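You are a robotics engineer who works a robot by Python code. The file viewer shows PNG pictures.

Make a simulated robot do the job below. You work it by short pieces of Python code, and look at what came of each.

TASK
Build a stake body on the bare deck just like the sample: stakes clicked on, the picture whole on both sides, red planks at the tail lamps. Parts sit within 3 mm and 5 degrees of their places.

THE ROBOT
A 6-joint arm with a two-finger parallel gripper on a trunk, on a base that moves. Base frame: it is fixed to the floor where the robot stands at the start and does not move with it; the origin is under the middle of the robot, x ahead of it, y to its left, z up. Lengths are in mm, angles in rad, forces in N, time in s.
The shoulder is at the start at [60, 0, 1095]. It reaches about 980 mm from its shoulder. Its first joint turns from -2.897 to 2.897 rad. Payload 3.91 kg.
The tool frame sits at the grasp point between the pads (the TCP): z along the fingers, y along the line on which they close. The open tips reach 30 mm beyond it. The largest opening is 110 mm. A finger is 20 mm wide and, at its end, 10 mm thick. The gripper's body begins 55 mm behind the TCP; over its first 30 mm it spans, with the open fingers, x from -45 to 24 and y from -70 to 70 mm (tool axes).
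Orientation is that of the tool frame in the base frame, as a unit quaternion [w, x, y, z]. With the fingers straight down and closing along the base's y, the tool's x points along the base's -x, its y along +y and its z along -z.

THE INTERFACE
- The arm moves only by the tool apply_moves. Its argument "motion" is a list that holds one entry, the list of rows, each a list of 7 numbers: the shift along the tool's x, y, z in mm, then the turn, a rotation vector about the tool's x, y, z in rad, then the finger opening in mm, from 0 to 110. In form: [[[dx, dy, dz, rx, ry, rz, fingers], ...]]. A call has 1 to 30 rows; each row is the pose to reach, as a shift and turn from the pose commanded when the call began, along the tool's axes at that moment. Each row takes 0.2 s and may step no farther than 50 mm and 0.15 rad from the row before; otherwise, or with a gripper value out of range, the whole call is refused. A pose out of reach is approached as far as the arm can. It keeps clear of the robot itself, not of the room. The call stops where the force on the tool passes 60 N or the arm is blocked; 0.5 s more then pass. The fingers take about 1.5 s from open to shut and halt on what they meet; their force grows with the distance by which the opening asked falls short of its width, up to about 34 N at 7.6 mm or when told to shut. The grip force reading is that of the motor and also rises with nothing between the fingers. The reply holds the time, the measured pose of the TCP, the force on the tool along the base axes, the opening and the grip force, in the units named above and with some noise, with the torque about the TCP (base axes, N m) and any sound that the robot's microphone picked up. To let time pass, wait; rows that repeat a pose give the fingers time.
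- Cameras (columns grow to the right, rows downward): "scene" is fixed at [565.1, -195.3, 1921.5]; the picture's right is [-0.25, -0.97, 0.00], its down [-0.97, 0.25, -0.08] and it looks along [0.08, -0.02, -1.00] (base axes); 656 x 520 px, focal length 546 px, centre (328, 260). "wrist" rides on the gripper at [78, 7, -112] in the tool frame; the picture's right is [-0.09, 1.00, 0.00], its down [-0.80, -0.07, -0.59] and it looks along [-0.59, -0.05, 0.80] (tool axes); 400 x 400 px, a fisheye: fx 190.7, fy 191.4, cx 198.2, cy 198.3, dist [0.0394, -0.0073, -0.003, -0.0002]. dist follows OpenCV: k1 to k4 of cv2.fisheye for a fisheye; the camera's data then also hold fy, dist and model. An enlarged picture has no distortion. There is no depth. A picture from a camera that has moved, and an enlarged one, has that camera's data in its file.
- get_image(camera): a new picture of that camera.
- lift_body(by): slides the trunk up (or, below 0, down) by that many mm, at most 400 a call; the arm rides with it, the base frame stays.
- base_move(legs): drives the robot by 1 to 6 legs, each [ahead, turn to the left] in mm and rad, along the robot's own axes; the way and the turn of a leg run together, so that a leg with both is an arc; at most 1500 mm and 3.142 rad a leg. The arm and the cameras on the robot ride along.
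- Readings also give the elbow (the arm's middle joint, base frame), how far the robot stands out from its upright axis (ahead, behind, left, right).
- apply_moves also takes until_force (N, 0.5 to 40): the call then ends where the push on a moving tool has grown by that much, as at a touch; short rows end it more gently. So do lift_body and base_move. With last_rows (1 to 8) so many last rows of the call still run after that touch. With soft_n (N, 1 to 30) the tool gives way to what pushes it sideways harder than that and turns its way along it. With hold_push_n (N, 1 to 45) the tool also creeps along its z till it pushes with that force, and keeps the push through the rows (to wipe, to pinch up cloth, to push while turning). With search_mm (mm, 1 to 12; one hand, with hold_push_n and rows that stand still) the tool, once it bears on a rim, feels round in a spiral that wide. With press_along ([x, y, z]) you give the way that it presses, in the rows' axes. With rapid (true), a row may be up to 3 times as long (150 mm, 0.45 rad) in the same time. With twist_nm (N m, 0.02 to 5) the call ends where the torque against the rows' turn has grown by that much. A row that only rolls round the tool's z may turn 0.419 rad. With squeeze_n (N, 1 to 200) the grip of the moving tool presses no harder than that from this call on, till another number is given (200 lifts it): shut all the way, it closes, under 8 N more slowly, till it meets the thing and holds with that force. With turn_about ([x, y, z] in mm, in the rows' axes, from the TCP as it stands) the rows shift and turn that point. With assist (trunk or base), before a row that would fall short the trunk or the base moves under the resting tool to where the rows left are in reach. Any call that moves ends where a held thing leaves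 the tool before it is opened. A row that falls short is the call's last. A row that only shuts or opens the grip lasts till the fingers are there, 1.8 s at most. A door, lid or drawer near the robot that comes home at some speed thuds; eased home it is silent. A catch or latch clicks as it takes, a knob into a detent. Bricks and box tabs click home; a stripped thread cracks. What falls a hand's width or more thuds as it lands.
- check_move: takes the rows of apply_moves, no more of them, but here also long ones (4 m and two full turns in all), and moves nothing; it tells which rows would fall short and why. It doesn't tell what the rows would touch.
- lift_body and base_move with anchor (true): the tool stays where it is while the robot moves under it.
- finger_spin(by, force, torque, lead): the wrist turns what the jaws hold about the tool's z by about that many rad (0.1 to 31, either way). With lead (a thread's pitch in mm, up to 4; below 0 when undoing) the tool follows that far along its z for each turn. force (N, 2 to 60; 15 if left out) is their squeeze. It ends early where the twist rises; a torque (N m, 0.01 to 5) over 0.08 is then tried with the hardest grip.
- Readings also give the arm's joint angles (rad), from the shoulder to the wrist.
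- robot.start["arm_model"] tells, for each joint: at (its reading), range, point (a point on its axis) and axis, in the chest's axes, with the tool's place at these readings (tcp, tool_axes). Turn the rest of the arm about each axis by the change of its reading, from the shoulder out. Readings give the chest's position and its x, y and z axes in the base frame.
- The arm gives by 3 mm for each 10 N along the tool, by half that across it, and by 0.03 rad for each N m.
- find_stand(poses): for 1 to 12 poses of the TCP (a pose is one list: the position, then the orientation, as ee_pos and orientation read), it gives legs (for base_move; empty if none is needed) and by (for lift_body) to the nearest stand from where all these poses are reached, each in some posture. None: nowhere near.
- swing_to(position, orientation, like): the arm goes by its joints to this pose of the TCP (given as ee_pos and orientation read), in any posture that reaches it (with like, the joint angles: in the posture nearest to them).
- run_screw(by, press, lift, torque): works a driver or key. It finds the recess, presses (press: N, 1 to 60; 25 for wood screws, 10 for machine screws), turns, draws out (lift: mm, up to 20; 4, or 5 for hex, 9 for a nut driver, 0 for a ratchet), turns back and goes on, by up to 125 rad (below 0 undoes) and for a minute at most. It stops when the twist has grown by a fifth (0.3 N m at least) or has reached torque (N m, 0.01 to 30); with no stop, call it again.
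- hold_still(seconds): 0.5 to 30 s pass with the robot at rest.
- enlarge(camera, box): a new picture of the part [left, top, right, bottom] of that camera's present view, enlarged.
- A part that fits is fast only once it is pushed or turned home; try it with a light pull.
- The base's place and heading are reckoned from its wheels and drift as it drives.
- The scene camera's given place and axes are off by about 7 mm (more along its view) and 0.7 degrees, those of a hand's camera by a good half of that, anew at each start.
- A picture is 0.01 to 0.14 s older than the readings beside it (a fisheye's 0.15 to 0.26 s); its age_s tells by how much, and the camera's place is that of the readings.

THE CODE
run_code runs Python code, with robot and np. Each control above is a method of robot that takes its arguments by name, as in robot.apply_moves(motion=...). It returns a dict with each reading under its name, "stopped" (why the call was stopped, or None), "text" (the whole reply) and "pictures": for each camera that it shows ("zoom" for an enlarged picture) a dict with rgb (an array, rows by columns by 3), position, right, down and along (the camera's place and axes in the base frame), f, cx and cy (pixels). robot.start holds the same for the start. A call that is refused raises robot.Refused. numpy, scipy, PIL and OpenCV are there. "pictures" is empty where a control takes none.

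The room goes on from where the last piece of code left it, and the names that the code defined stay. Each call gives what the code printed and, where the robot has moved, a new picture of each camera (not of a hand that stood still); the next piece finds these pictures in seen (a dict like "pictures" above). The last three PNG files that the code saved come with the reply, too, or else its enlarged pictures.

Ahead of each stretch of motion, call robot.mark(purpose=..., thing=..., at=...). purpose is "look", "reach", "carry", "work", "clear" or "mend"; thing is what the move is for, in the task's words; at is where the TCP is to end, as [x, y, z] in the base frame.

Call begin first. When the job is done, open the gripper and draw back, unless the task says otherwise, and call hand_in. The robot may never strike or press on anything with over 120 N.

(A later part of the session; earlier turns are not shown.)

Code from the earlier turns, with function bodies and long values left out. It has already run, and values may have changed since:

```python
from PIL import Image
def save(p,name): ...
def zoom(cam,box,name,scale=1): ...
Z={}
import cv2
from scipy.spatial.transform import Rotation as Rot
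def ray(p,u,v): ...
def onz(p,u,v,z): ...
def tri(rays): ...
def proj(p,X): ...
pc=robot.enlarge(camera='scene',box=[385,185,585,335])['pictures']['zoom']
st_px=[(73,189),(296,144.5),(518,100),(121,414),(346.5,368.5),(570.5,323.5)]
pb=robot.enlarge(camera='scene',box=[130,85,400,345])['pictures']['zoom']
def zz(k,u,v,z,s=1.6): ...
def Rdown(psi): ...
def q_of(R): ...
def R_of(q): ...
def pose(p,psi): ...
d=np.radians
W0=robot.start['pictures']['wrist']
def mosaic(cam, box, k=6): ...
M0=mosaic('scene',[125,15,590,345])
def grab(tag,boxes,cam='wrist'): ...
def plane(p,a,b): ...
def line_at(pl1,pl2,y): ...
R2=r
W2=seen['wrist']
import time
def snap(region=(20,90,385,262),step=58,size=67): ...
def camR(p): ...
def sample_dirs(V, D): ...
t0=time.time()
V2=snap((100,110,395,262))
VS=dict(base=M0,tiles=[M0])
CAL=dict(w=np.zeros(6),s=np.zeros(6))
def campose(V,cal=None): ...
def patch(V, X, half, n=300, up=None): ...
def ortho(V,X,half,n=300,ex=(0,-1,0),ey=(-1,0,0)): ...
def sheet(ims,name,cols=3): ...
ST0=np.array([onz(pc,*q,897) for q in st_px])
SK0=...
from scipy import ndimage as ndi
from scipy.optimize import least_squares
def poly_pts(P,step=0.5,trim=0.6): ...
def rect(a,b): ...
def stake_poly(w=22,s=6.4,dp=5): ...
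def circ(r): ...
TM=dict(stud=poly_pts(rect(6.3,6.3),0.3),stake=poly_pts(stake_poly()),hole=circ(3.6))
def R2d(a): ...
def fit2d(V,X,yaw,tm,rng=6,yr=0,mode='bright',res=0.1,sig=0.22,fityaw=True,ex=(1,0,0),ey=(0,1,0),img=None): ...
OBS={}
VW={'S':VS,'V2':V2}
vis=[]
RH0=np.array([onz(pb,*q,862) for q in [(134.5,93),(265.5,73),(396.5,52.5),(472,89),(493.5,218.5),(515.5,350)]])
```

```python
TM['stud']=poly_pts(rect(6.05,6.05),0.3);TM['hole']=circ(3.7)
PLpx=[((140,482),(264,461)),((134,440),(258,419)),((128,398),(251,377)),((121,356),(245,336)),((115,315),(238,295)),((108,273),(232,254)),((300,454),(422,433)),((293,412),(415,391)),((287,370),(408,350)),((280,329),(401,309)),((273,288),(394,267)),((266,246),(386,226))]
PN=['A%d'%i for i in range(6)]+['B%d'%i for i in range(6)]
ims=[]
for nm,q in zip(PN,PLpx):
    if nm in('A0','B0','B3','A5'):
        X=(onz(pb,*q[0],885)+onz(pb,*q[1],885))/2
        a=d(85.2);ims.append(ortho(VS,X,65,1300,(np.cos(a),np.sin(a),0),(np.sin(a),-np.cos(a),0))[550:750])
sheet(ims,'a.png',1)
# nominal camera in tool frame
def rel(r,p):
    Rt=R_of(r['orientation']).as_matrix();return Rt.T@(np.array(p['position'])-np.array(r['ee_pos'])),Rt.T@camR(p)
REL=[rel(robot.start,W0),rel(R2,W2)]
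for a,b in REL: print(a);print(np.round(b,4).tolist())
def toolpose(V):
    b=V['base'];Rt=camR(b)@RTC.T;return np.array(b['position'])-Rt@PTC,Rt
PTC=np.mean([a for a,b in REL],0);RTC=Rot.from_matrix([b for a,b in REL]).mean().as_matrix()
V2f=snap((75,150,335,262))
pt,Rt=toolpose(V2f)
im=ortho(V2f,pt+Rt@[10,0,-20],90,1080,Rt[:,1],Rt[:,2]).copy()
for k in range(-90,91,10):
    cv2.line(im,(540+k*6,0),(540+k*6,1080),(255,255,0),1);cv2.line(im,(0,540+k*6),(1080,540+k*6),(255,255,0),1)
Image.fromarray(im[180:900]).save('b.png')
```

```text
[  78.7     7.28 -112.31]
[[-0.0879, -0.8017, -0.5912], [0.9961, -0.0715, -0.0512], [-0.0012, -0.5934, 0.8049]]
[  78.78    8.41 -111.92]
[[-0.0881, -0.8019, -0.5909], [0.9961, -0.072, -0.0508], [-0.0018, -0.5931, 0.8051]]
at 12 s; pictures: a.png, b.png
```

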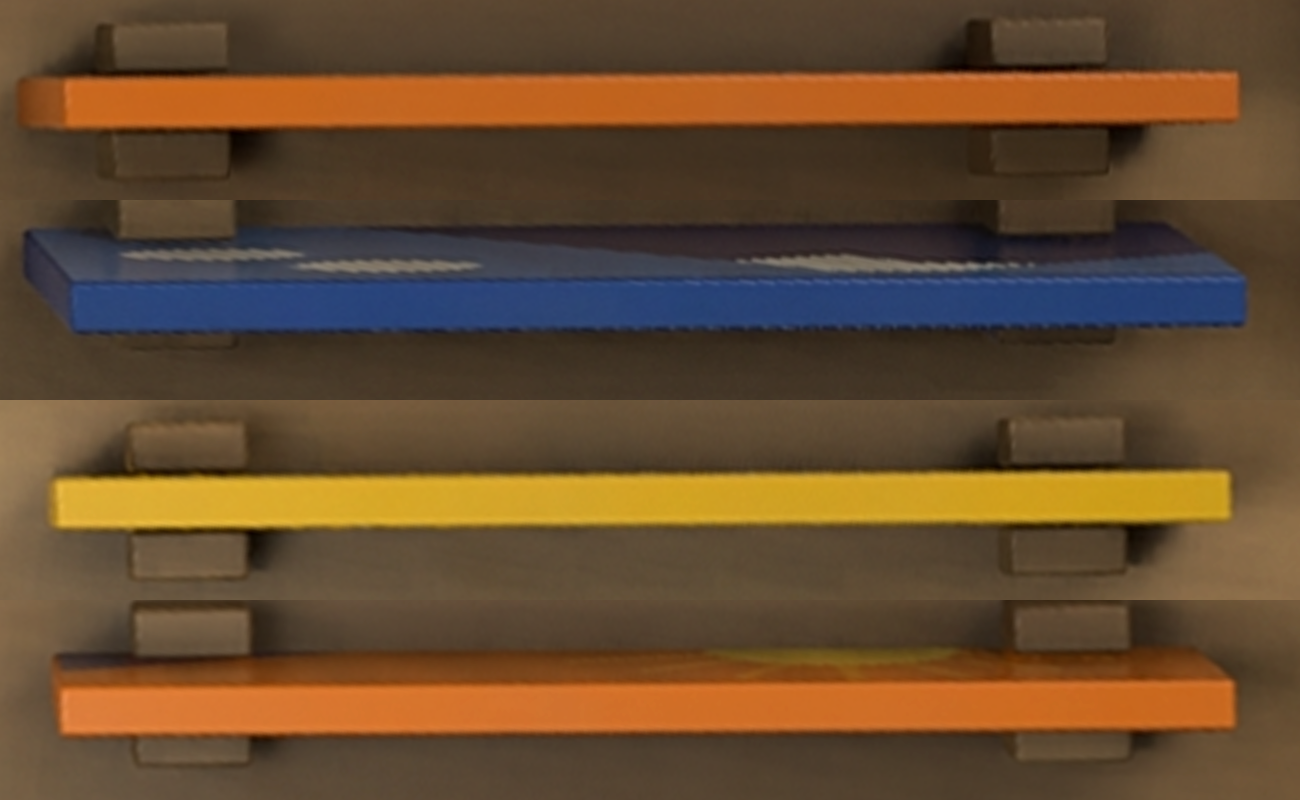

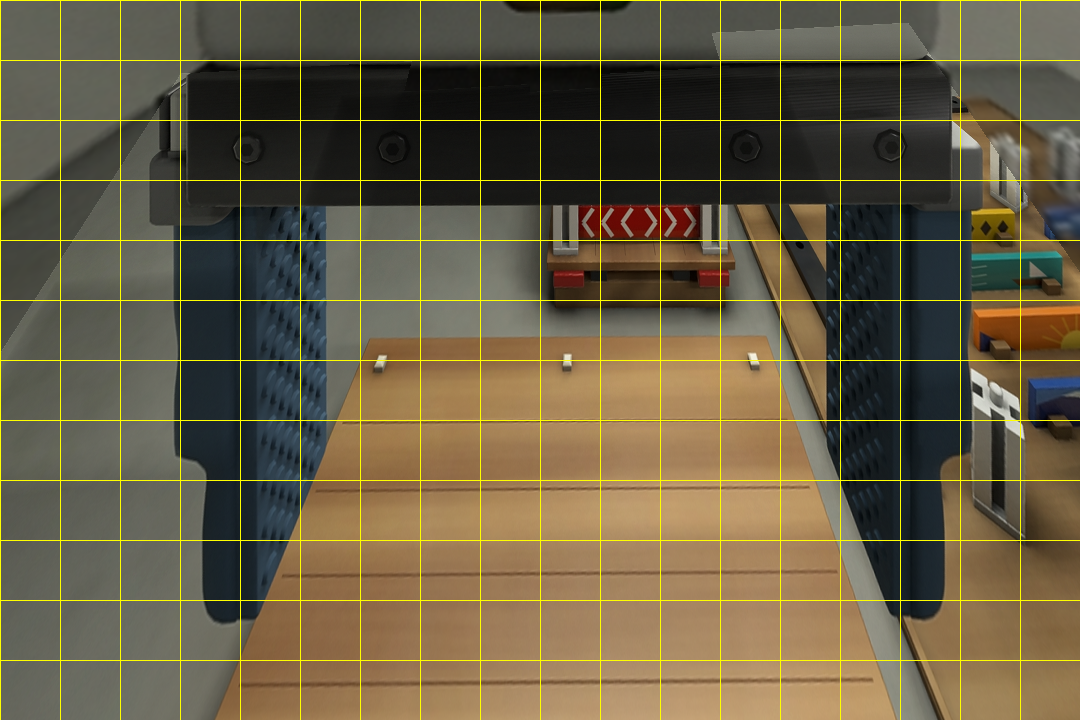

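```python
TM['plank']=poly_pts(rect(117.5,5.0),0.5)
# weight the ends more
_p,_n=TM['plank'];_e=np.abs(_n[:,0])>.5
TM['plank']=(np.r_[_p,np.repeat(_p[_e],6,0)],np.r_[_n,np.repeat(_n[_e],6,0)])
from scipy.spatial.transform import Slerp
STATE=dict(r=R2,p=np.array(R2['ee_pos']),R=R_of(R2['orientation']),g=110.)
LOG=[]
def yaw_of(R):
    M=R.as_matrix() if hasattr(R,'as_matrix') else R
    return np.arctan2(-M[1,0],-M[0,0])
def plan(wps,vmax=46.,wmax=0.14,rnd=25.,ease=True):
    # wps: list of (pos, psi or Rot, grip); smooth path from the commanded pose
    P=[STATE['p']];Rs=[STATE['R']];G=[STATE['g']]
    for p,a,g in wps:
        P.append(np.array(p,float));Rs.append(Rs[-1] if a is None else (a if isinstance(a,Rot) else Rdown(a)));G.append(G[-1] if g is None else float(g))
    # yaw (unwrapped) + small tilt
    ys=[yaw_of(Rs[0])]
    for R_,(p,a,g) in zip(Rs[1:],wps):
        y=yaw_of(R_);ys.append(y)
    tl=[(Rdown(y).inv()*R_).as_rotvec() for y,R_ in zip(ys,Rs)]
    K=np.c_[np.array(P),ys,np.array(tl),G]
    cost=lambda D: np.maximum(np.linalg.norm(D[...,:3],axis=-1)/vmax,np.linalg.norm(D[...,3:7],axis=-1)/wmax)
    s=np.r_[0,np.cumsum(np.maximum(cost(np.diff(K,axis=0)),0.02))]
    u=np.linspace(0,s[-1],600);Y=np.stack([np.interp(u,s,K[:,i]) for i in range(8)],1)
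    if len(wps)>1 and rnd>0:
        w=min(int(rnd/vmax/(u[1]-u[0])),250)
        if w>0:
            E=np.r_[2*Y[0]-Y[w:0:-1],Y,2*Y[-1]-Y[-2:-w-2:-1]];Y=ndi.uniform_filter1d(E,2*w+1,axis=0)[w:-w]
    c=np.r_[0,np.cumsum(cost(np.diff(Y,axis=0))+1e-9)];L=c[-1]
    n=int(np.ceil(L+(1.2 if ease else 0)));n=max(n,1)
    wts=np.ones(n)
    if ease and n>=2: wts[0]=0.55;wts[-1]=0.35
    if ease and n>=4: wts[-2]=0.85
    while L/wts.sum()>1.0: wts=np.insert(wts,len(wts)//2,1.)
    t=np.cumsum(wts)/wts.sum()*L
    Y=np.stack([np.interp(t,c,Y[:,i]) for i in range(8)],1);Y[-1]=K[-1]
    return [(y[:3],Rdown(y[3])*Rot.from_rotvec(y[4:7]),float(np.clip(y[7],0,110))) for y in Y]
def rows_of(path):
    Ri=STATE['R'].inv()
    return [[*map(float,Ri.apply(p-STATE['p'])),*map(float,(Ri*R_).as_rotvec()),g] for p,R_,g in path]
def after(r,end):
    STATE['r']=r;STATE['g']=end[2]
    if r['stopped'] or 'measured one' in r['text']:
        STATE['p']=np.array(r['ee_pos']);STATE['R']=R_of(r['orientation'])
    else: STATE['p']=np.array(end[0]);STATE['R']=end[1]
    LOG.append(r)
def brief(r):
    e=np.array(r['ee_pos'])-STATE['p'];er=(R_of(r['orientation'])*STATE['R'].inv()).as_rotvec()
    known=('time_s','ee_pos','orientation','force:','moment','grip_width','grasp_force','joint angles','elbow','trunk travel','robot x','stands out','chest','stops so far')
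    ex=[l for l in r['text'].split('\n') if not l.startswith(known)]
    print('t',r['time_s'],'ee',r['ee_pos'],'yaw %.2f'%np.degrees(yaw_of(R_of(r['orientation']))),'err',e,np.round(er*1000,1),'F',r['force'],'M',r['moment'],'grip',r['grip_width'],r['grasp_force'],*ex)
def run(path,**kw):
    while path:
        part,path=path[:30],path[30:]
        r=robot.apply_moves(motion=[rows_of(part)],**kw);after(r,part[-1]);brief(r)
        if r['stopped']: break
    return r
def go(wps,vmax=46.,wmax=0.14,rnd=25.,ease=True,**kw): return run(plan(wps,vmax,wmax,rnd,ease),**kw)
def take(nm,region=(60,100,345,250)):
    V=snap(region);V['r']=STATE['r'];VW[nm]=V;REL.append(rel(STATE['r'],V['base']));return V
V2['r']=R2
robot.mark(purpose='reach',thing='stake',at=[622,-225,908])
pa=plan([([530,-340,1075],d(16),70)]);print(len(pa),robot.check_move(motion=[rows_of(pa)])['text'])
r=run(pa);V3=take('V3',(40,100,390,250));print(REL[-1][0]);print(r['text'])
```

```text
6 every row is in reach
t 13.7 ee [531.2, -338.5, 1073.2] yaw 16.10 err [ 1.2  1.5 -1.8] [3.4 4.5 1.7] F [0.2, -1.0, -0.6] M [0.01, 0.0, 0.03] grip 70.1 0.1 joints allow a turn about the tool's z of: [3.84, -2.094]
[  78.71    8.23 -112.8 ]
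time_s: 13.7
ee_pos: [531.2, -338.5, 1073.2]
orientation: [-0.002, -0.14, 0.99, 0.002]
force: [0.2, -1.0, -0.6]
moment: [0.01, 0.0, 0.03]
grip_width: 70.1
grasp_force: 0.1
joint angles: [0.546, 0.157, 0.0, 2.098, 0.0, 0.892, -0.887]
elbow: [279.4, -162.8, 1482.7]
joints allow a turn about the tool's z of: [3.84, -2.094]
trunk travel left (down, up): [-520.0, 90.0]
robot x, y, heading: [136.9, -97.5, -0.063]
stands out: [469.0, 260.0, 263.0, 273.0]
chest position: [135.3, -102.8, 1094.8]
chest axes: [[0.9981, -0.0624, -0.0001], [0.0624, 0.9981, -0.0001], [0.0001, 0.0001, 1.0]]
stops so far: 1
at 14 s; pictures: scene, wrist, 119_zoom.png, 120_zoom.png, 121_zoom.png
```

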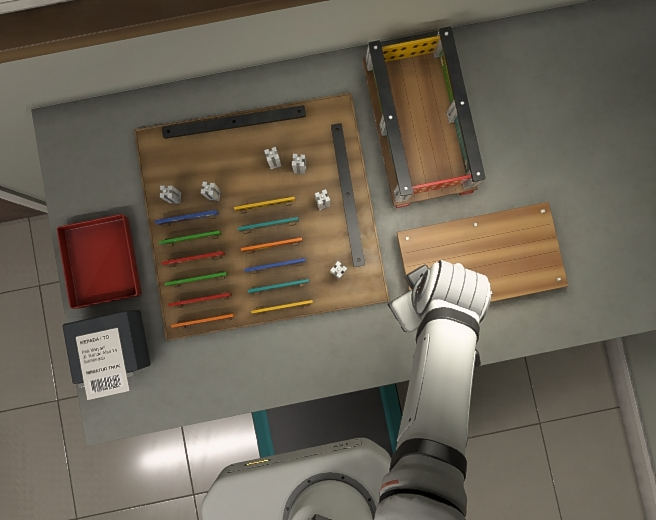

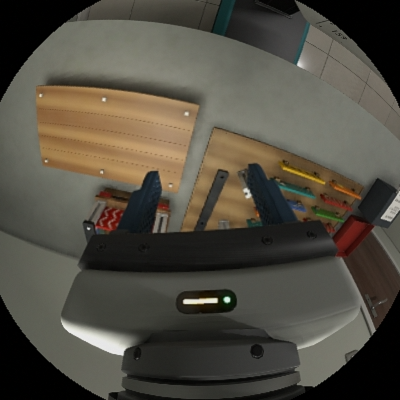

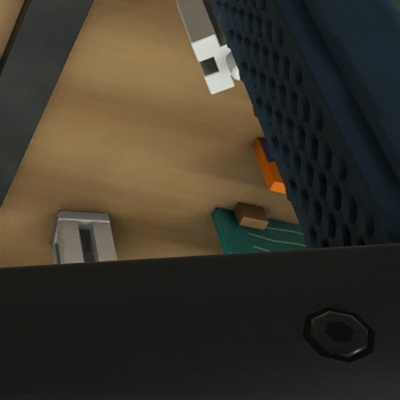

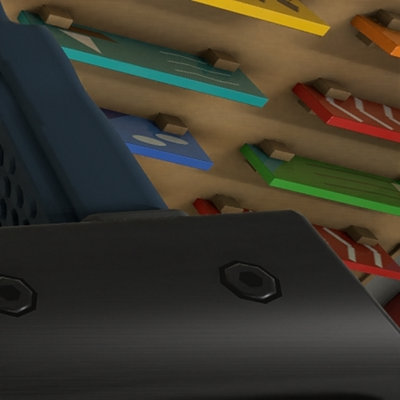

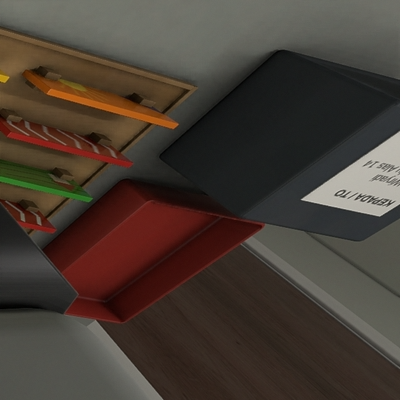

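```python
V3=snap((25,70,375,240));V3['r']=STATE['r'];VW['V3']=V3
FE={}
for i,X in enumerate(ST0): FE['stud%d'%i]=dict(X=OBS[('V2','stud%d'%i)]['X'].copy(),yaw=d(-3.7),tm='stud',zg='stud',live=True)
for i in range(6): FE['stake%d'%i]=dict(X=OBS[('S','stake%d'%i)]['X'].copy(),yaw=OBS[('S','stake%d'%i)]['yaw'],tm='stake',zg='stake',live=True)
for i in range(6): FE['hole%d'%i]=dict(X=OBS[('S','hole%d'%i)]['X'].copy(),yaw=0,tm='hole',zg='hole',live=True)
vis=[]
for nm,q in zip(PN,PLpx):
    X=(onz(pb,*q[0],885)+onz(pb,*q[1],885))/2
    f=fit2d(VS,X,d(85),TM['plank'],rng=2,yr=d(1),mode='abs',res=0.12);OBS[('S',nm)]=f;vis.append(f['vis']);print(nm,f['X'],round(np.degrees(f['yaw']),2),round(f['grow'],2),round(f['score'],1))
    FE[nm]=dict(X=f['X'].copy(),yaw=f['yaw'],tm='plank',zg='plank',live=True)
vis=[]
for i in range(6):
    f=fit2d(V3,FE['stud%d'%i]['X'],d(-3.7),TM['stud'],rng=9,fityaw=False);OBS[('V3','stud%d'%i)]=f;vis.append(f['vis']);print('V3',i,f['X'],round(f['grow'],2),round(f['score'],1))
for i in (4,5):
    f=fit2d(V3,FE['hole%d'%i]['X'],0,TM['hole'],rng=9,fityaw=False,mode='dark');OBS[('V3','hole%d'%i)]=f;vis.append(f['vis']);print('V3 h',i,f['X'],round(f['grow'],2),round(f['score'],1))
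for i in (5,):
    f=fit2d(V2,FE['hole%d'%i]['X'],0,TM['hole'],rng=9,fityaw=False,mode='dark');vis.append(f['vis']);print('V2 h',i,f['X'],round(f['grow'],2),round(f['score'],1))
for i in (0,1,5):
    f=fit2d(V2,FE['stake%d'%i]['X'],FE['stake%d'%i]['yaw'],TM['stake'],rng=14,fityaw=False);OBS[('V2','stake%d'%i)]=f;vis.append(f['vis']);print('V2 s',i,f['X'],round(f['grow'],2),round(f['score'],1))
sheet(vis,'a.png',4)
```

```text
A0 [593.84  43.03 885.  ] 85.51 -0.0 7.1
A1 [634.    39.98 885.  ] 85.42 -0.02 5.4
A2 [674.31  36.84 885.  ] 85.57 -0.11 5.4
A3 [714.42  33.77 885.  ] 85.46 -0.03 5.4
A4 [754.61  30.69 885.  ] 85.53 -0.12 5.4
A5 [794.82  27.56 885.  ] 85.41 -0.03 5.4
B0 [ 581.88 -109.5   885.  ] 85.57 -0.0 7.9
B1 [ 622.15 -112.6   885.  ] 85.58 -0.15 6.3
B2 [ 662.19 -115.75  885.  ] 85.41 -0.03 5.7
B3 [ 702.51 -118.93  885.  ] 85.55 -0.13 6.6
B4 [ 742.65 -122.05  885.  ] 85.58 -0.13 6.2
B5 [ 782.93 -125.23  885.  ] 85.58 -0.09 6.6
V3 0 [ 644.25 -366.25  897.  ] 0.06 8.0
V3 1 [ 636.51 -497.93  897.  ] 0.06 8.4
V3 2 [ 628.59 -630.21  897.  ] 0.2 7.7
V3 3 [ 512.7  -358.27  897.  ] -0.04 7.6
V3 4 [ 504.79 -489.74  897.  ] 0.02 8.5
V3 5 [ 496.7  -621.97  897.  ] 0.07 7.6
V3 h 4 [ 757.79 -283.51  862.  ] -0.33 6.8
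V3 h 5 [ 628.02 -270.6   862.  ] -0.08 6.4
V2 h 5 [ 639.43 -264.33  862.  ] 0.18 1.7
V2 s 0 [840.45  42.89 918.  ] 0.24 3.9
V2 s 1 [826.53 -33.   918.  ] 0.22 4.6
V2 s 5 [ 618.44 -228.21  918.  ] 0.17 8.0
at 14 s; pictures: a.png
```

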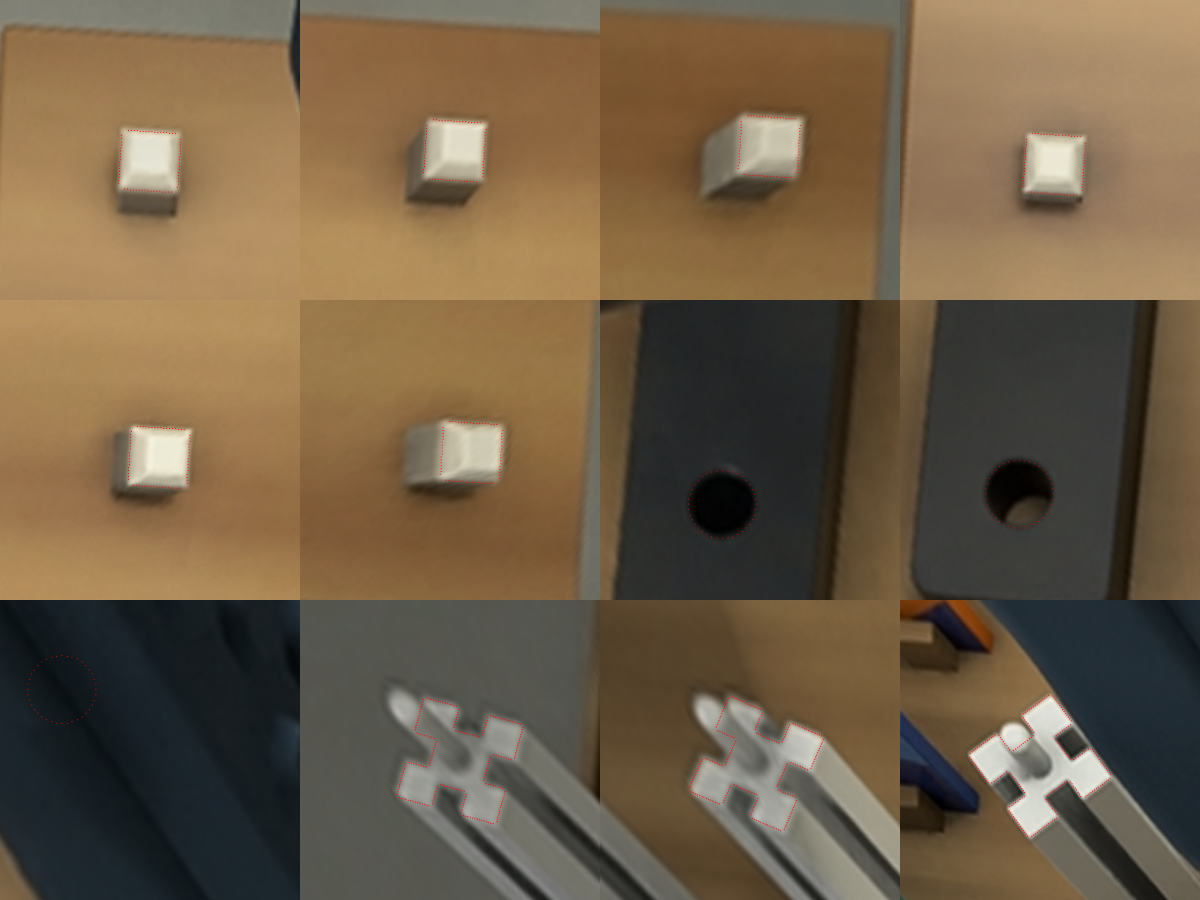

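```python
ZG=dict(stud=897.,stake=918.,hole=862.,plank=885.)
GRID=dict(x=571.,y=-493.,a=d(-3.7),p=131.6)
def grid_xy(i,G=None):
    G=G or GRID
    return np.array([G['x'],G['y']])+R2d(G['a'])@np.array([0.5 if i<3 else -0.5,1-(i%3)])*G['p']
VC={}
EXTRA=[]
def campose(V,cal=None,vc=None):
    b=V['base'];R=camR(b);o=np.array(b['position'],float)
    c=(cal or CAL)['w' if b.get('model')=='fisheye' else 's']
    o,R=o+R@c[:3],R@Rot.from_rotvec(c[3:]).as_matrix()
    vc=V.get('vc') if vc is None else vc
    if vc is not None: o=o+vc[:3];R=Rot.from_rotvec(vc[3:]).as_matrix()@R
    return o,R
def BA(show=True,sp=0.35,sr=0.0012):
    views=sorted({v for v,f in OBS if v!='S'});fs=sorted({f for v,f in OBS if not f.startswith(('stud','set'))});zg=sorted(ZG)
    x0=np.r_[CAL['w'],CAL['s'],[GRID[k] for k in 'xyap'],[ZG[k] for k in zg],np.concatenate([FE[f]['X'][:2] for f in fs]),np.concatenate([VW[v].get('vc',np.zeros(6)) for v in views])]
    RC={v:(camR(VW[v]['base']),np.array(VW[v]['base']['position'],float)) for v in views+['S']}
    keys=list(OBS)
    def unpack(x):
        cal=dict(w=x[:6],s=x[6:12]);G=dict(zip('xyap',x[12:16]));Zg=dict(zip(zg,x[16:16+len(zg)]));k=16+len(zg)
        P={f:np.r_[x[k+2*i:k+2*i+2],Zg[FE[f]['zg']]] for i,f in enumerate(fs)};k+=2*len(fs)
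        for i in range(6):
            P['stud%d'%i]=np.r_[grid_xy(i,G),Zg['stud']]
            if 'set' in Zg: P['set%d'%i]=np.r_[grid_xy(i,G),Zg['set']]
        return cal,G,Zg,P,{v:x[k+6*i:k+6*i+6] for i,v in enumerate(views)}
    def res(x,raw=False):
        cal,G,Zg,P,vc=unpack(x);out=[];cp={}
        Rw={k:Rot.from_rotvec(cal[k][3:]).as_matrix() for k in 'ws'}
        for v in views+['S']:
            R,o=RC[v];k='s' if v=='S' else 'w';o,R=o+R@cal[k][:3],R@Rw[k]
            if v!='S': o=o+vc[v][:3];R=Rot.from_rotvec(vc[v][3:]).as_matrix()@R
            cp[v]=(o,R)
        rr={}
        for (v,f) in keys:
            o,R=cp[v];X=R.T@(P[f]-o);L=np.linalg.norm(X);e=X-OBS[(v,f)]['d']*L;rr[(v,f)]=np.linalg.norm(e)
            out.append(e/(0.12 if v=='S' else 0.08+L*0.0005)/(2 if f.startswith('set') else 1))
        if raw: return rr
        for v in views: out.append(vc[v]/np.r_[[sp]*3,[sr]*3])
        out.append(cal['w']/np.r_[[5]*3,[.008]*3]);out.append(cal['s']/np.r_[[12]*3,[.02]*3])
        for fn in EXTRA: out.append(fn(cal,G,Zg,P))
        return np.concatenate(out)
    s=least_squares(res,x0,loss='soft_l1',f_scale=1.5,x_scale='jac')
    cal,G,Zg,P,vc=unpack(s.x);CAL.update({k:v.copy() for k,v in cal.items()});GRID.update(G);ZG.update(Zg)
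    for f in P:
        if f in FE: FE[f]['X']=P[f]
    for i in range(6): FE['stud%d'%i]['yaw']=G['a']
    for v in views: VW[v]['vc']=vc[v].copy()
    if show:
        sd=np.sqrt(np.diag(np.linalg.pinv(s.jac.T@s.jac)))
        print('cost',round(s.cost,1),'n',len(keys),'cam in tool',PTC+RTC@CAL['w'][:3],'+-',sd[:3],'rot mrad',CAL['w'][3:]*1000,'+-',sd[3:6]*1000)
        print('scene',CAL['s'][:3],CAL['s'][3:]*1000,'grid',np.round([G['x'],G['y'],np.degrees(G['a']),G['p']],2),'+-',sd[12:16],{k:round(float(v),1) for k,v in Zg.items()},sd[16:16+len(zg)])
        rr=res(s.x,True);print('worst',[(k,round(float(v),2)) for k,v in sorted(rr.items(),key=lambda kv:-kv[1])[:5]])
        for v in views[-6:]: print(v,vc[v][:3],vc[v][3:]*1000)
BA()
for k in FE: print(k,FE[k]['X'])
```

```text
cost 4.8 n 47 cam in tool [  80.42    7.9  -113.32] +- [3.22 3.7  4.48] rot mrad [ 0.38  1.94 -1.29] +- [2.1  3.97 5.2 ]
scene [-1.28  1.72  6.88] [-4.96 -0.13  6.52] grid [ 567.15 -491.77   -3.46  130.  ] +- [4.13 4.1  0.01 0.87] {'hole': 863.2, 'plank': 877.2, 'stake': 919.3, 'stud': 902.1} [5.68 6.11 5.65 5.62]
worst [(('V2', 'stud0'), 0.24), (('V3', 'hole4'), 0.24), (('V2', 'stud5'), 0.23), (('V3', 'stud2'), 0.19), (('V2', 'stud1'), 0.18)]
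V2 [0.   0.03 0.07] [-0.82  0.16  1.49]
V3 [-0.   -0.03 -0.06] [ 0.85  0.11 -1.39]
stud0 [ 639.88 -365.93  902.13]
stud1 [ 632.03 -495.69  902.13]
stud2 [ 624.18 -625.46  902.13]
stud3 [ 510.12 -358.08  902.13]
stud4 [ 502.26 -487.84  902.13]
stud5 [ 494.41 -617.6   902.13]
stake0 [836.35  44.46 919.3 ]
stake1 [822.71 -31.44 919.3 ]
stake2 [ 854.62 -161.45  919.3 ]
stake3 [ 831.1  -206.76  919.3 ]
stake4 [ 752.87 -232.31  919.3 ]
stake5 [ 615.7  -226.99  919.3 ]
hole0 [966.49  25.54 863.22]
hole1 [ 953.14 -104.02  863.22]
hole2 [ 939.79 -233.54  863.22]
hole3 [ 885.14 -296.44  863.22]
hole4 [ 755.72 -283.47  863.22]
hole5 [ 626.1  -270.25  863.22]
A0 [589.81  46.57 877.2 ]
A1 [629.97  43.22 877.2 ]
A2 [670.27  39.77 877.2 ]
A3 [710.37  36.39 877.2 ]
A4 [750.52  33.01 877.2 ]
A5 [790.68  29.58 877.2 ]
B0 [ 576.84 -106.06  877.2 ]
B1 [ 617.11 -109.43  877.2 ]
B2 [ 657.13 -112.86  877.2 ]
B3 [ 697.43 -116.32  877.2 ]
B4 [ 737.53 -119.72  877.2 ]
B5 [ 777.75 -123.17  877.2 ]
at 14 s; pictures: none, as the robot has not moved
```

```python
CALS=dict(w=CAL['w'].copy(),s=CAL['s'].copy())
def cam_in_tool(cal=None):
    c=(cal or CAL)['w'];return PTC+RTC@c[:3],RTC@Rot.from_rotvec(c[3:]).as_matrix()
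def ortho_tool(V,X,half,n,ex,ey,cal=None):
    o,R=cam_in_tool(cal);c=(n-1)/2;s=2*half/n
    u,v=np.meshgrid(np.arange(n),np.arange(n))
    Pw=np.array(X,float)+((u-c)*s)[...,None]*np.array(ex,float)+((v-c)*s)[...,None]*np.array(ey,float)
    return sample_dirs(V,(Pw-o)@R)
c0=dict(w=np.r_[RTC.T@(np.array([81,2.1,-110.8])-PTC),0,0,0])
def gam(im,g=0.55): return (255*(im/255.)**g).astype(np.uint8)
ims=[]
for V,g in((V2f,110.2),(V3,70.1)):
    for sg in(-1,1):
        im=gam(ortho_tool(V,[0,sg*g/2,0],36,720,(1,0,0),(0,0,1),c0))[:,210:510].copy()
        for x in(-10,10): cv2.line(im,(150+x*10,0),(150+x*10,12),(255,255,0),1);cv2.line(im,(150+x*10,350),(150+x*10,370),(255,255,0),1);cv2.line(im,(150+x*10,680),(150+x*10,720),(255,255,0),1)
        cv2.line(im,(0,660),(30,660),(255,255,0),1);cv2.line(im,(280,660),(300,660),(255,255,0),1)
        ims.append(im)
sheet(ims,'a.png',4)
```

```text
at 14 s; pictures: a.png
```

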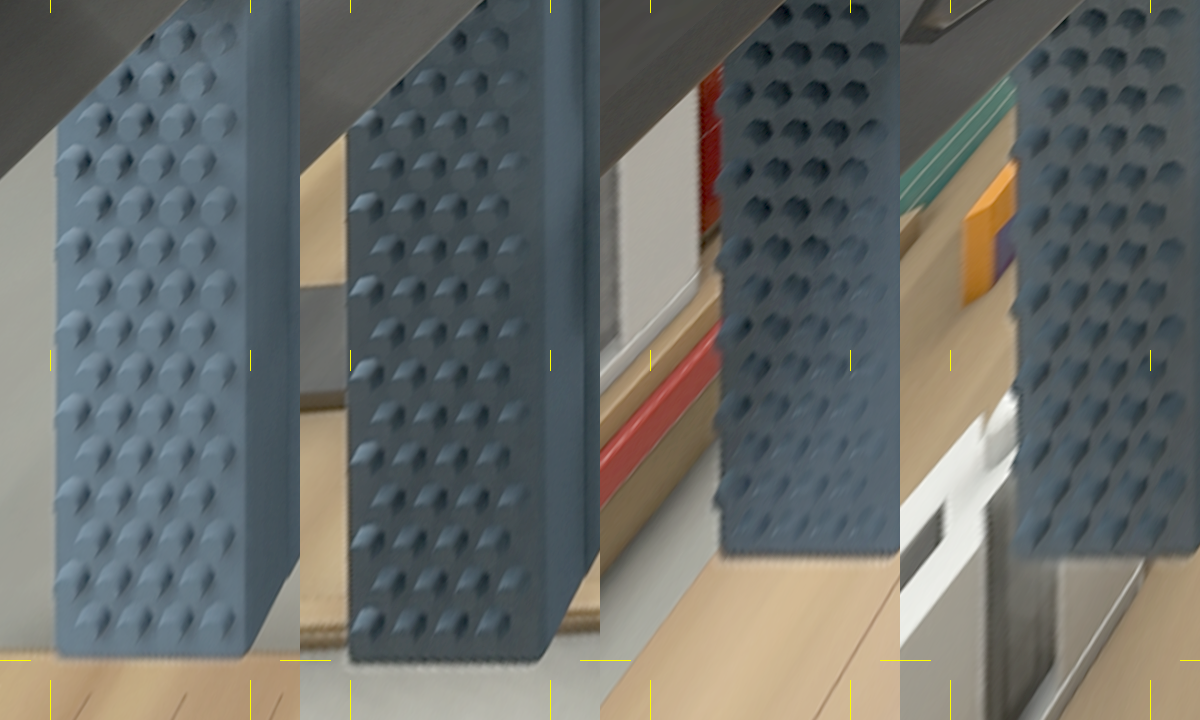

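```python
def still(s=0.5):
    r=robot.hold_still(seconds=s);STATE['r']=r;LOG.append(r);brief(r);return r
r=still()
V3b=snap((25,70,375,240));V3b['r']=r
print(V3['base']['position'],V3b['base']['position'],Rot.from_matrix(camR(V3b['base'])@camR(V3['base']).T).as_rotvec()*1000,rel(r,V3b['base'])[0])
ims=[]
for V,g in((V3,70.1),(V3b,r['grip_width'])):
    for sg in(-1,1):
        im=gam(ortho_tool(V,[0,sg*g/2,0],36,720,(1,0,0),(0,0,1),c0))[:,210:510].copy()
        for x in(-10,10): cv2.line(im,(150+x*10,0),(150+x*10,12),(255,255,0),1);cv2.line(im,(150+x*10,350),(150+x*10,370),(255,255,0),1);cv2.line(im,(150+x*10,680),(150+x*10,720),(255,255,0),1)
        cv2.line(im,(0,660),(30,660),(255,255,0),1);cv2.line(im,(280,660),(300,660),(255,255,0),1)
        ims.append(im)
sheet(ims,'a.png',4)
for i in range(6):
    a=fit2d(V3b,FE['stud%d'%i]['X'],GRID['a'],TM['stud'],rng=4,fityaw=False);print(i,a['X']-FE['stud%d'%i]['X'],(a['d']-OBS[('V3','stud%d'%i)]['d'])*1000)
```

```text
t 14.2 ee [531.2, -338.6, 1073.2] yaw 16.10 err [ 1.2  1.4 -1.8] [3.4 4.5 1.7] F [0.1, -0.8, -0.9] M [-0.05, -0.01, -0.02] grip 70.1 0.1 mean force: [-0.21, -0.11, 0.02]
[ 453.8 -352.8 1186.3] [ 453.8 -352.9 1186.3] [-0.05 -0.12 -0.12] [  78.71    8.23 -112.8 ]
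0 [-0.3  -0.22  0.  ] [-0.34 -0.8  -0.1 ]
1 [-0.69  0.05  0.  ] [ 0.25 -2.61 -0.26]
2 [-1.29  0.3   0.  ] [ 0.85 -3.89 -0.11]
3 [-0.17  0.05  0.  ] [ 1.38 -0.46 -0.13]
4 [-0.47  0.53  0.  ] [ 2.12 -2.33 -0.19]
5 [-0.94  0.8   0.  ] [ 2.49 -3.65  0.11]
at 14 s; pictures: scene, wrist, a.png
```

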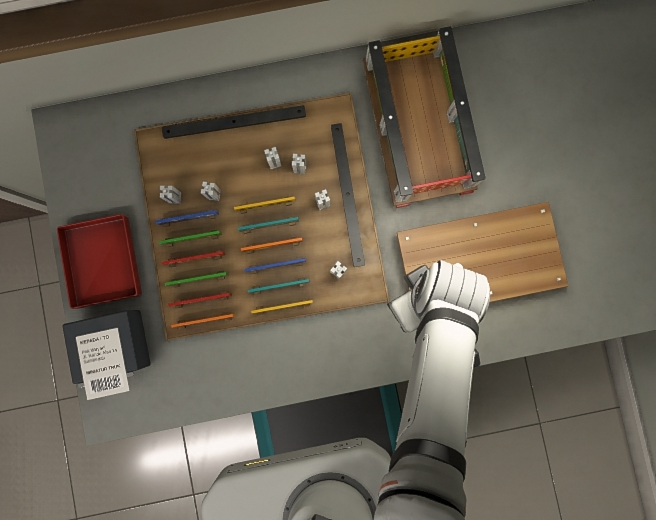

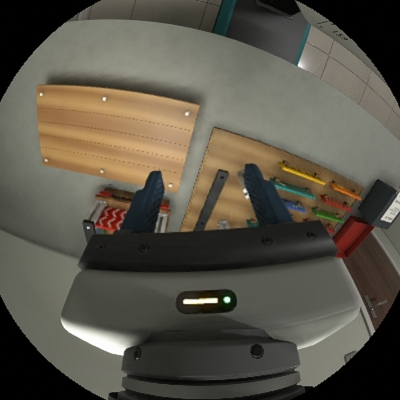

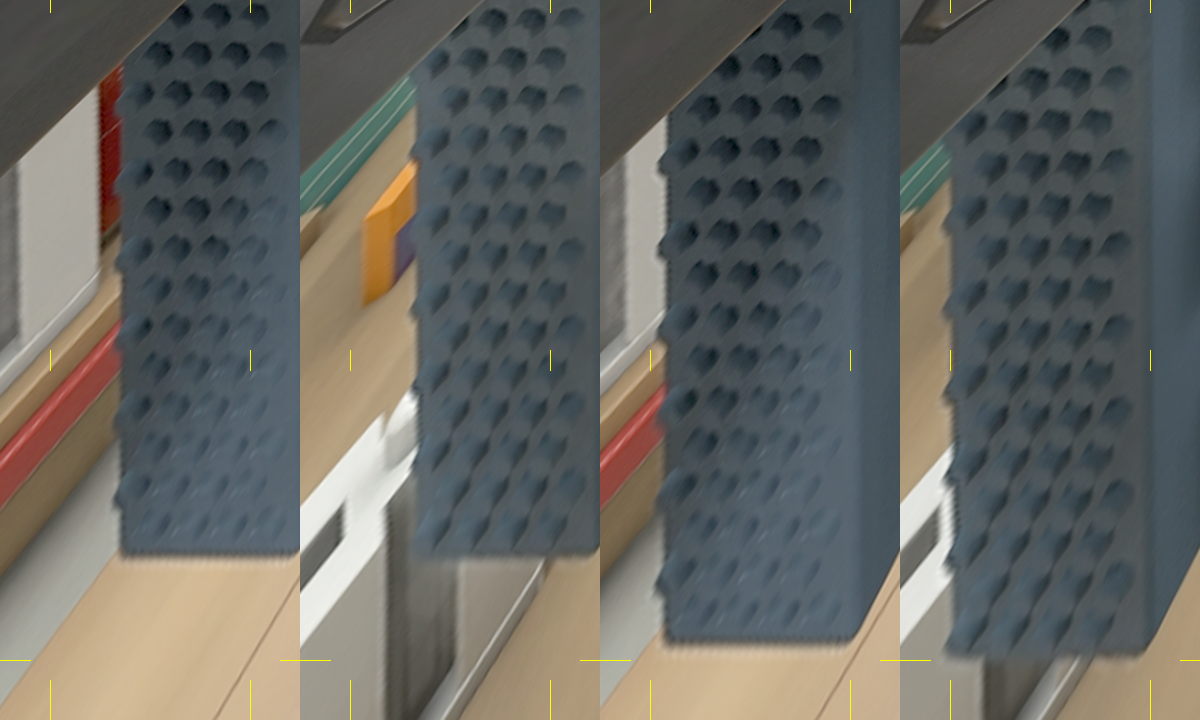

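```python
VW['V3']=V3b;V3b['vc']=np.zeros(6)
for i in range(6): OBS[('V3','stud%d'%i)]=fit2d(V3b,FE['stud%d'%i]['X'],GRID['a'],TM['stud'],rng=4,fityaw=False)
for i in (4,5): OBS[('V3','hole%d'%i)]=fit2d(V3b,FE['hole%d'%i]['X'],0,TM['hole'],rng=4,fityaw=False,mode='dark')
o0,Rc0=cam_in_tool(c0)
FING=[]
for g,sg,xb,xf,zt in[(110.2,-1,-9.3,9.7,29.8),(110.2,1,-10.2,9.5,30.2),(70.1,-1,-8.3,10.7,28.3),(70.1,1,-10.0,9.7,29.6)]:
    for x,sx in((xb,-1),(xf,1)):
        v=Rc0.T@(np.array([x,sg*g/2,zt])-o0);FING.append((v/np.linalg.norm(v),np.array([sx*9.9,sg*(g/2+0.4),30.])))
def fing_res(cal,G,Zg,P):
    o,R=cam_in_tool(cal);out=[]
    for dd,X in FING:
        Y=R.T@(X-o);out.append((Y-dd*np.linalg.norm(Y))/0.3)
    return np.concatenate(out)
EXTRA[:]=[fing_res]
vis=[]
for v in('V2','V3'):
    for nm in(['B0','B1','A0','A1','A2','A3','A4','A5','B2'] if v=='V2' else ['B0','B1','A0']):
        f=fit2d(VW[v],FE[nm]['X']+[0,0,6],d(85.1),TM['plank'],rng=9,mode='abs',res=0.15,fityaw=True);vis.append(f['vis']);print(v,nm,f['X'],round(np.degrees(f['yaw']),2),round(f['score'],1))
        OBS[(v,nm)]=f
sheet(vis,'a.png',4)
```

```text
V2 B0 [ 577.32 -105.99  883.2 ] 85.32 6.3
V2 B1 [ 617.36 -109.24  883.2 ] 85.3 5.1
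V2 A0 [590.21  45.89 883.2 ] 85.19 5.2
V2 A1 [630.18  42.37 883.2 ] 85.2 3.7
V2 A2 [670.23  39.28 883.2 ] 85.18 4.2
V2 A3 [710.27  36.1  883.2 ] 85.2 3.6
V2 A4 [750.32  32.62 883.2 ] 85.09 4.3
V2 A5 [790.36  29.7  883.2 ] 85.41 3.0
V2 B2 [ 657.51 -112.51  883.2 ] 85.29 4.2
V3 B0 [ 577.66 -106.28  883.2 ] 85.09 6.6
V3 B1 [ 617.64 -109.71  883.2 ] 85.04 5.6
V3 A0 [590.95  45.69 883.2 ] 85.08 5.6
at 14 s; pictures: a.png
```

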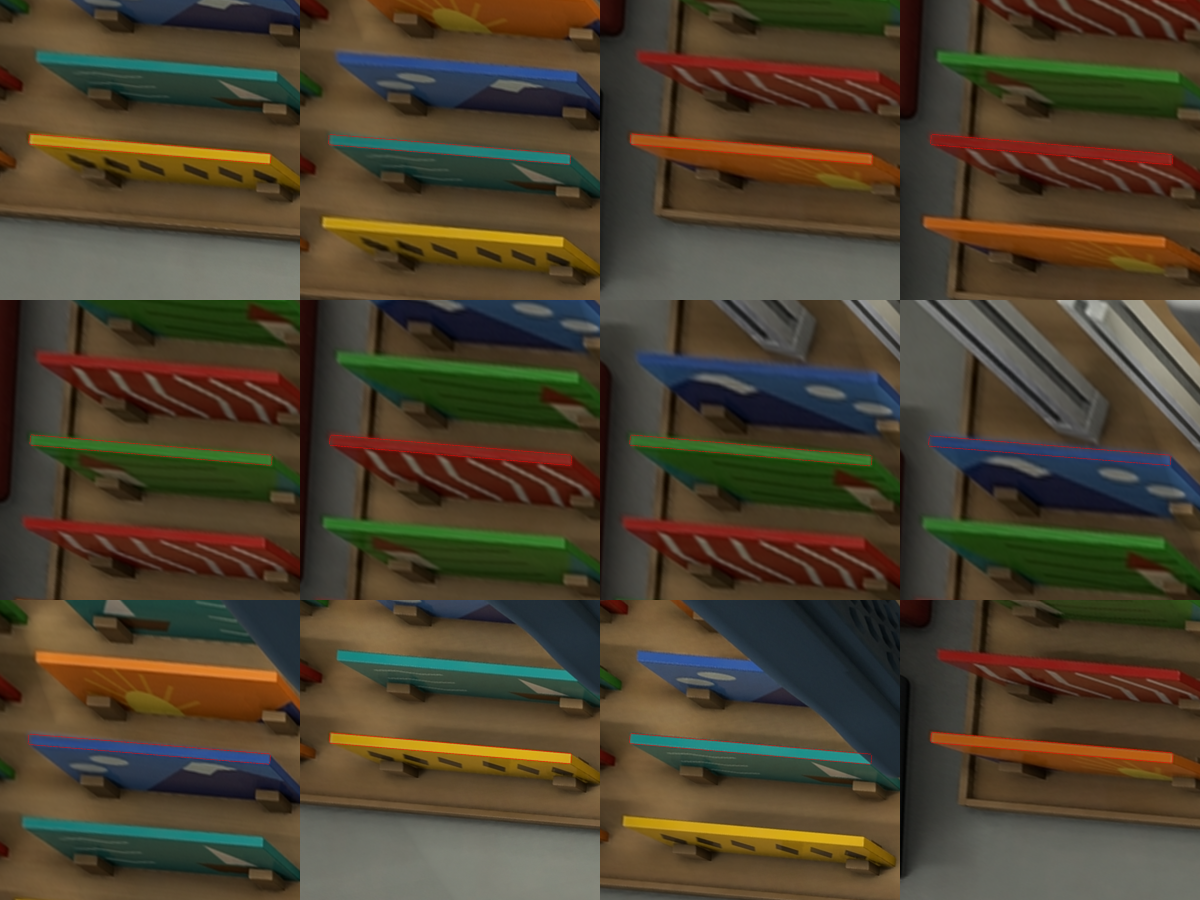

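```python
BA()
print(FE['stake5']['X'])
def yawfix(): return GRID['a']-d(-3.09)   # scene-measured yaws -> robot frame
X=FE['stake5']['X'];psi=OBS[('S','stake5')]['yaw']+yawfix()
r=go([([X[0],X[1],X[2]+62],psi,44)]);still()
V4=take('V4',(25,70,375,240))
```

```text
cost 7.2 n 59 cam in tool [  81.44    2.28 -111.76] +- [0.33 0.32 0.39] rot mrad [ 1.02  0.14 -1.6 ] +- [1.8  1.9  1.96]
scene [ 2.21 -0.12  5.02] [-4.31  1.18  9.42] grid [ 567.39 -498.71   -3.64  130.86] +- [0.82 0.52 0.   0.43] {'hole': 859.5, 'plank': 879.6, 'stake': 915.1, 'stud': 898.1} [1.41 1.32 1.26 1.22]
worst [(('V2', 'A5'), 0.32), (('V2', 'A1'), 0.26), (('V3', 'hole4'), 0.23), (('V2', 'B2'), 0.21), (('V2', 'stud5'), 0.19)]
V2 [ 0.19 -0.09  0.12] [-0.29 -0.74 -0.74]
V3 [-0.19  0.1  -0.12] [0.48 0.96 0.38]
[ 617.04 -232.35  915.09]
t 16.0 ee [616.3, -232.8, 977.8] yaw 36.00 err [-0.74 -0.45  0.71] [ 4.4 -0.7  1.6] F [0.1, -0.4, -0.2] M [0.0, 0.02, -0.05] grip 49.6 0.2 joints allow a turn about the tool's z of: [3.84, -2.094]
t 16.5 ee [616.2, -233.0, 977.8] yaw 36.00 err [-0.84 -0.65  0.71] [ 6.3 -0.1  1.6] F [-0.6, 0.8, -0.9] M [-0.04, -0.03, 0.02] grip 44.1 0.0 mean force: [-0.33, -0.19, -0.14]
at 16 s; pictures: scene, wrist, 181_zoom.png, 182_zoom.png, 183_zoom.png
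```

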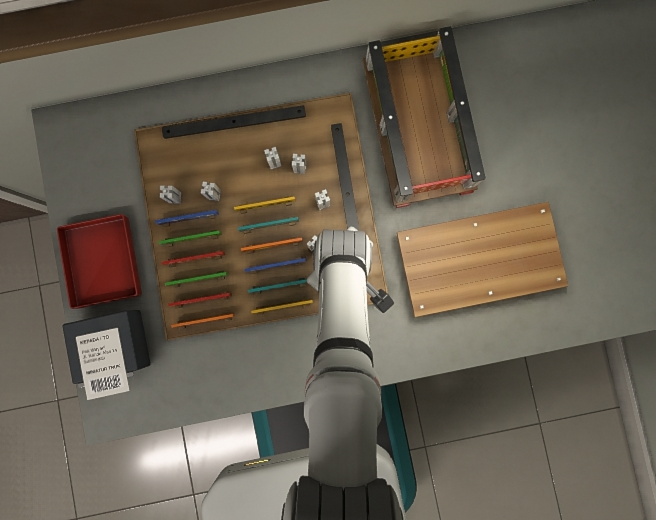

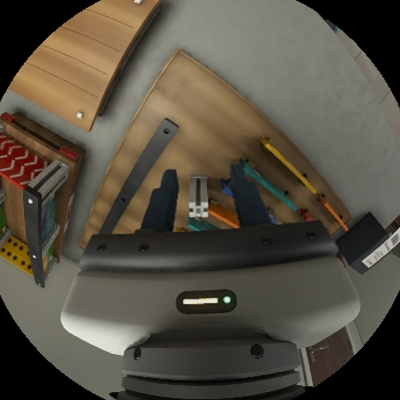

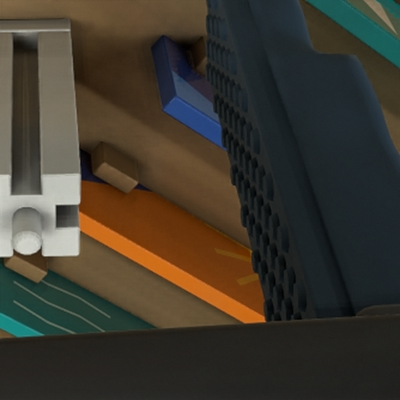

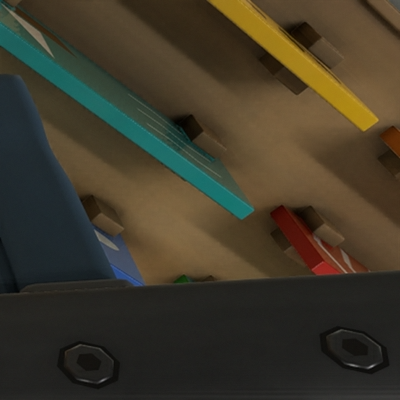

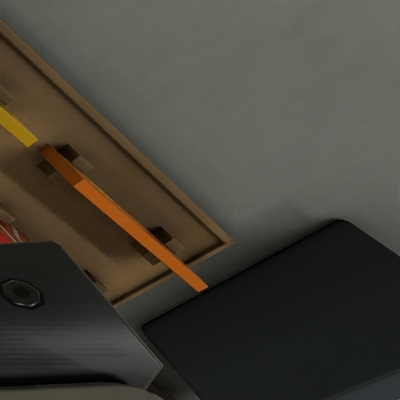

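```python
def truetool(V):
    o,R=campose(V);ot,Rt=cam_in_tool();Rw=R@Rt.T;return o-Rw@ot,Rw
def hitbox(o,X,lo,hi):
    dd=X-o;dd=np.where(np.abs(dd)<1e-9,1e-9,dd);a=(np.array(lo)-o)/dd;b=(np.array(hi)-o)/dd
    t0=np.minimum(a,b).max();t1=np.maximum(a,b).min();return t0<t1 and t0<0.98 and t1>0
def visible(V,Xs,held=None):
    p,R=truetool(V);o,Rc=cam_in_tool();g=V['r']['grip_width']
    boxes=[((-45,-72,-200),(24,72,-54)),((-11,g/2-1,-55),(11,g/2+16,31)),((-11,-g/2-16,-55),(11,-g/2+1,31))]+([held] if held else [])
    for X in np.atleast_2d(Xs):
        Y=R.T@(X-p)
        if any(hitbox(o,Y,*b) for b in boxes): return False
        c=Rc.T@(Y-o)
        if c[2]<=0.05: return False
        if not any(8<t['cx']+t['f']*c[0]/c[2]<392 and 8<t['cy']+t['f']*c[1]/c[2]<392 and t['f']>350 for t in V['tiles']): return False
    return True
def measure(nm,names=None,held=None,rng=2.5,show='a.png',maxd=420):
    V=VW[nm];vis=[]
    for k in (names or FE):
        F=FE[k]
        if not F['live']: continue
        e={'stud':(4,4),'stake':(11,11),'hole':(4,4),'plank':(59,3)}[F['tm']]
        C=[F['X']+np.r_[R2d(F['yaw'])@[a*e[0],b*e[1]],0] for a in(-1,0,1) for b in(-1,1)]
        if not visible(V,C,held) or np.linalg.norm(F['X']-campose(V)[0])>maxd: continue
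        f=fit2d(V,F['X'],F['yaw'],TM[F['tm']],rng=rng,mode={'plank':'abs','hole':'dark'}.get(F['tm'],'bright'),fityaw=F['tm'] in('stake','plank'),res=0.15 if F['tm']=='plank' else 0.1)
        ok=f['score']>(3.5 if F['tm']=='plank' else 4.5)
        print(' ',k,(f['X']-F['X'])[:2],'dyaw %.2f grow %.2f score %.1f'%(np.degrees(f['yaw']-F['yaw']),f['grow'],f['score']),'' if ok else 'REJ')
        if ok: OBS[(nm,k)]=f
        vis.append(f['vis'])
    if vis and show: sheet(vis,show,4)
for i in range(6): FE['stake%d'%i]['yaw']=OBS[('S','stake%d'%i)]['yaw']+yawfix()
for k in PN: FE[k]['yaw']=d(85.52)+yawfix()
V4x=snap((0,0,200,300));V4['tiles']+=V4x['tiles']
measure('V4');BA()
def sample_pt(u,v,z): return None
SP=np.array([ (lambda o,R,X:(o+(R@X)*(z_-o[2])/(R@X)[2]))(*campose(VS),camR(Z[k]).T@ray(Z[k],u/1.6,v/1.6)[1]) for z_ in[ZG['stud']+68] for k,u,v in [('s1',172,279),('s1',851,147),('s2',182,401),('s2',867,266),('s3',232,507),('s3',924,369)]])
print(SP,np.linalg.norm(SP[0]-SP[4])/2)
ea=(SP[0]-SP[4]);ea/=np.linalg.norm(ea);en=np.array([-ea[1],ea[0],0])
im=ortho(V4,SP[2]+en*2.5-[0,0,35],170,1200,ea,(0,0,-1))[350:850]
Image.fromarray(gam(im,0.7)).save('b.png')
```

```text
stud0 [ 1.17 -1.06] dyaw 0.00 grow 0.05 score 8.3 
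  stake5 [-2.74 -2.14] dyaw -0.80 grow -0.02 score -0.0 REJ
  hole4 [ 1.77 -0.37] dyaw -0.00 grow -0.19 score 7.6 
  hole5 [ 0.93 -0.65] dyaw -0.00 grow 0.15 score 7.0 
  B0 [0.26 0.26] dyaw 0.16 grow 0.28 score 6.0 
cost 9.7 n 63 cam in tool [  81.52    2.42 -111.7 ] +- [0.3  0.3  0.39] rot mrad [ 0.43 -0.71 -0.46] +- [1.72 1.63 1.75]
scene [2.86 0.36 6.31] [-3.64  1.16 10.44] grid [ 567.24 -498.64   -3.7   130.57] +- [0.61 0.41 0.   0.26] {'hole': 860.8, 'plank': 880.8, 'stake': 916.2, 'stud': 899.1} [0.94 0.86 0.87 0.78]
worst [(('V2', 'A5'), 0.37), (('V2', 'A1'), 0.27), (('V2', 'stud5'), 0.22), (('V2', 'B2'), 0.21), (('V3', 'hole4'), 0.21)]
V2 [ 0.32 -0.    0.15] [-0.21 -0.92 -0.37]
V3 [-0.15 -0.05  0.15] [0.21 0.39 0.67]
V4 [-0.14  0.05 -0.34] [ 0.16  0.76 -0.86]
[[ 982.8  -399.31  967.08]
 [ 974.43 -529.5   967.08]
 [ 852.29 -391.02  967.08]
 [ 844.   -521.13  967.08]
 [ 722.01 -382.6   967.08]
 [ 713.74 -512.78  967.08]] 130.66550459446498
at 16 s; pictures: a.png, b.png
```

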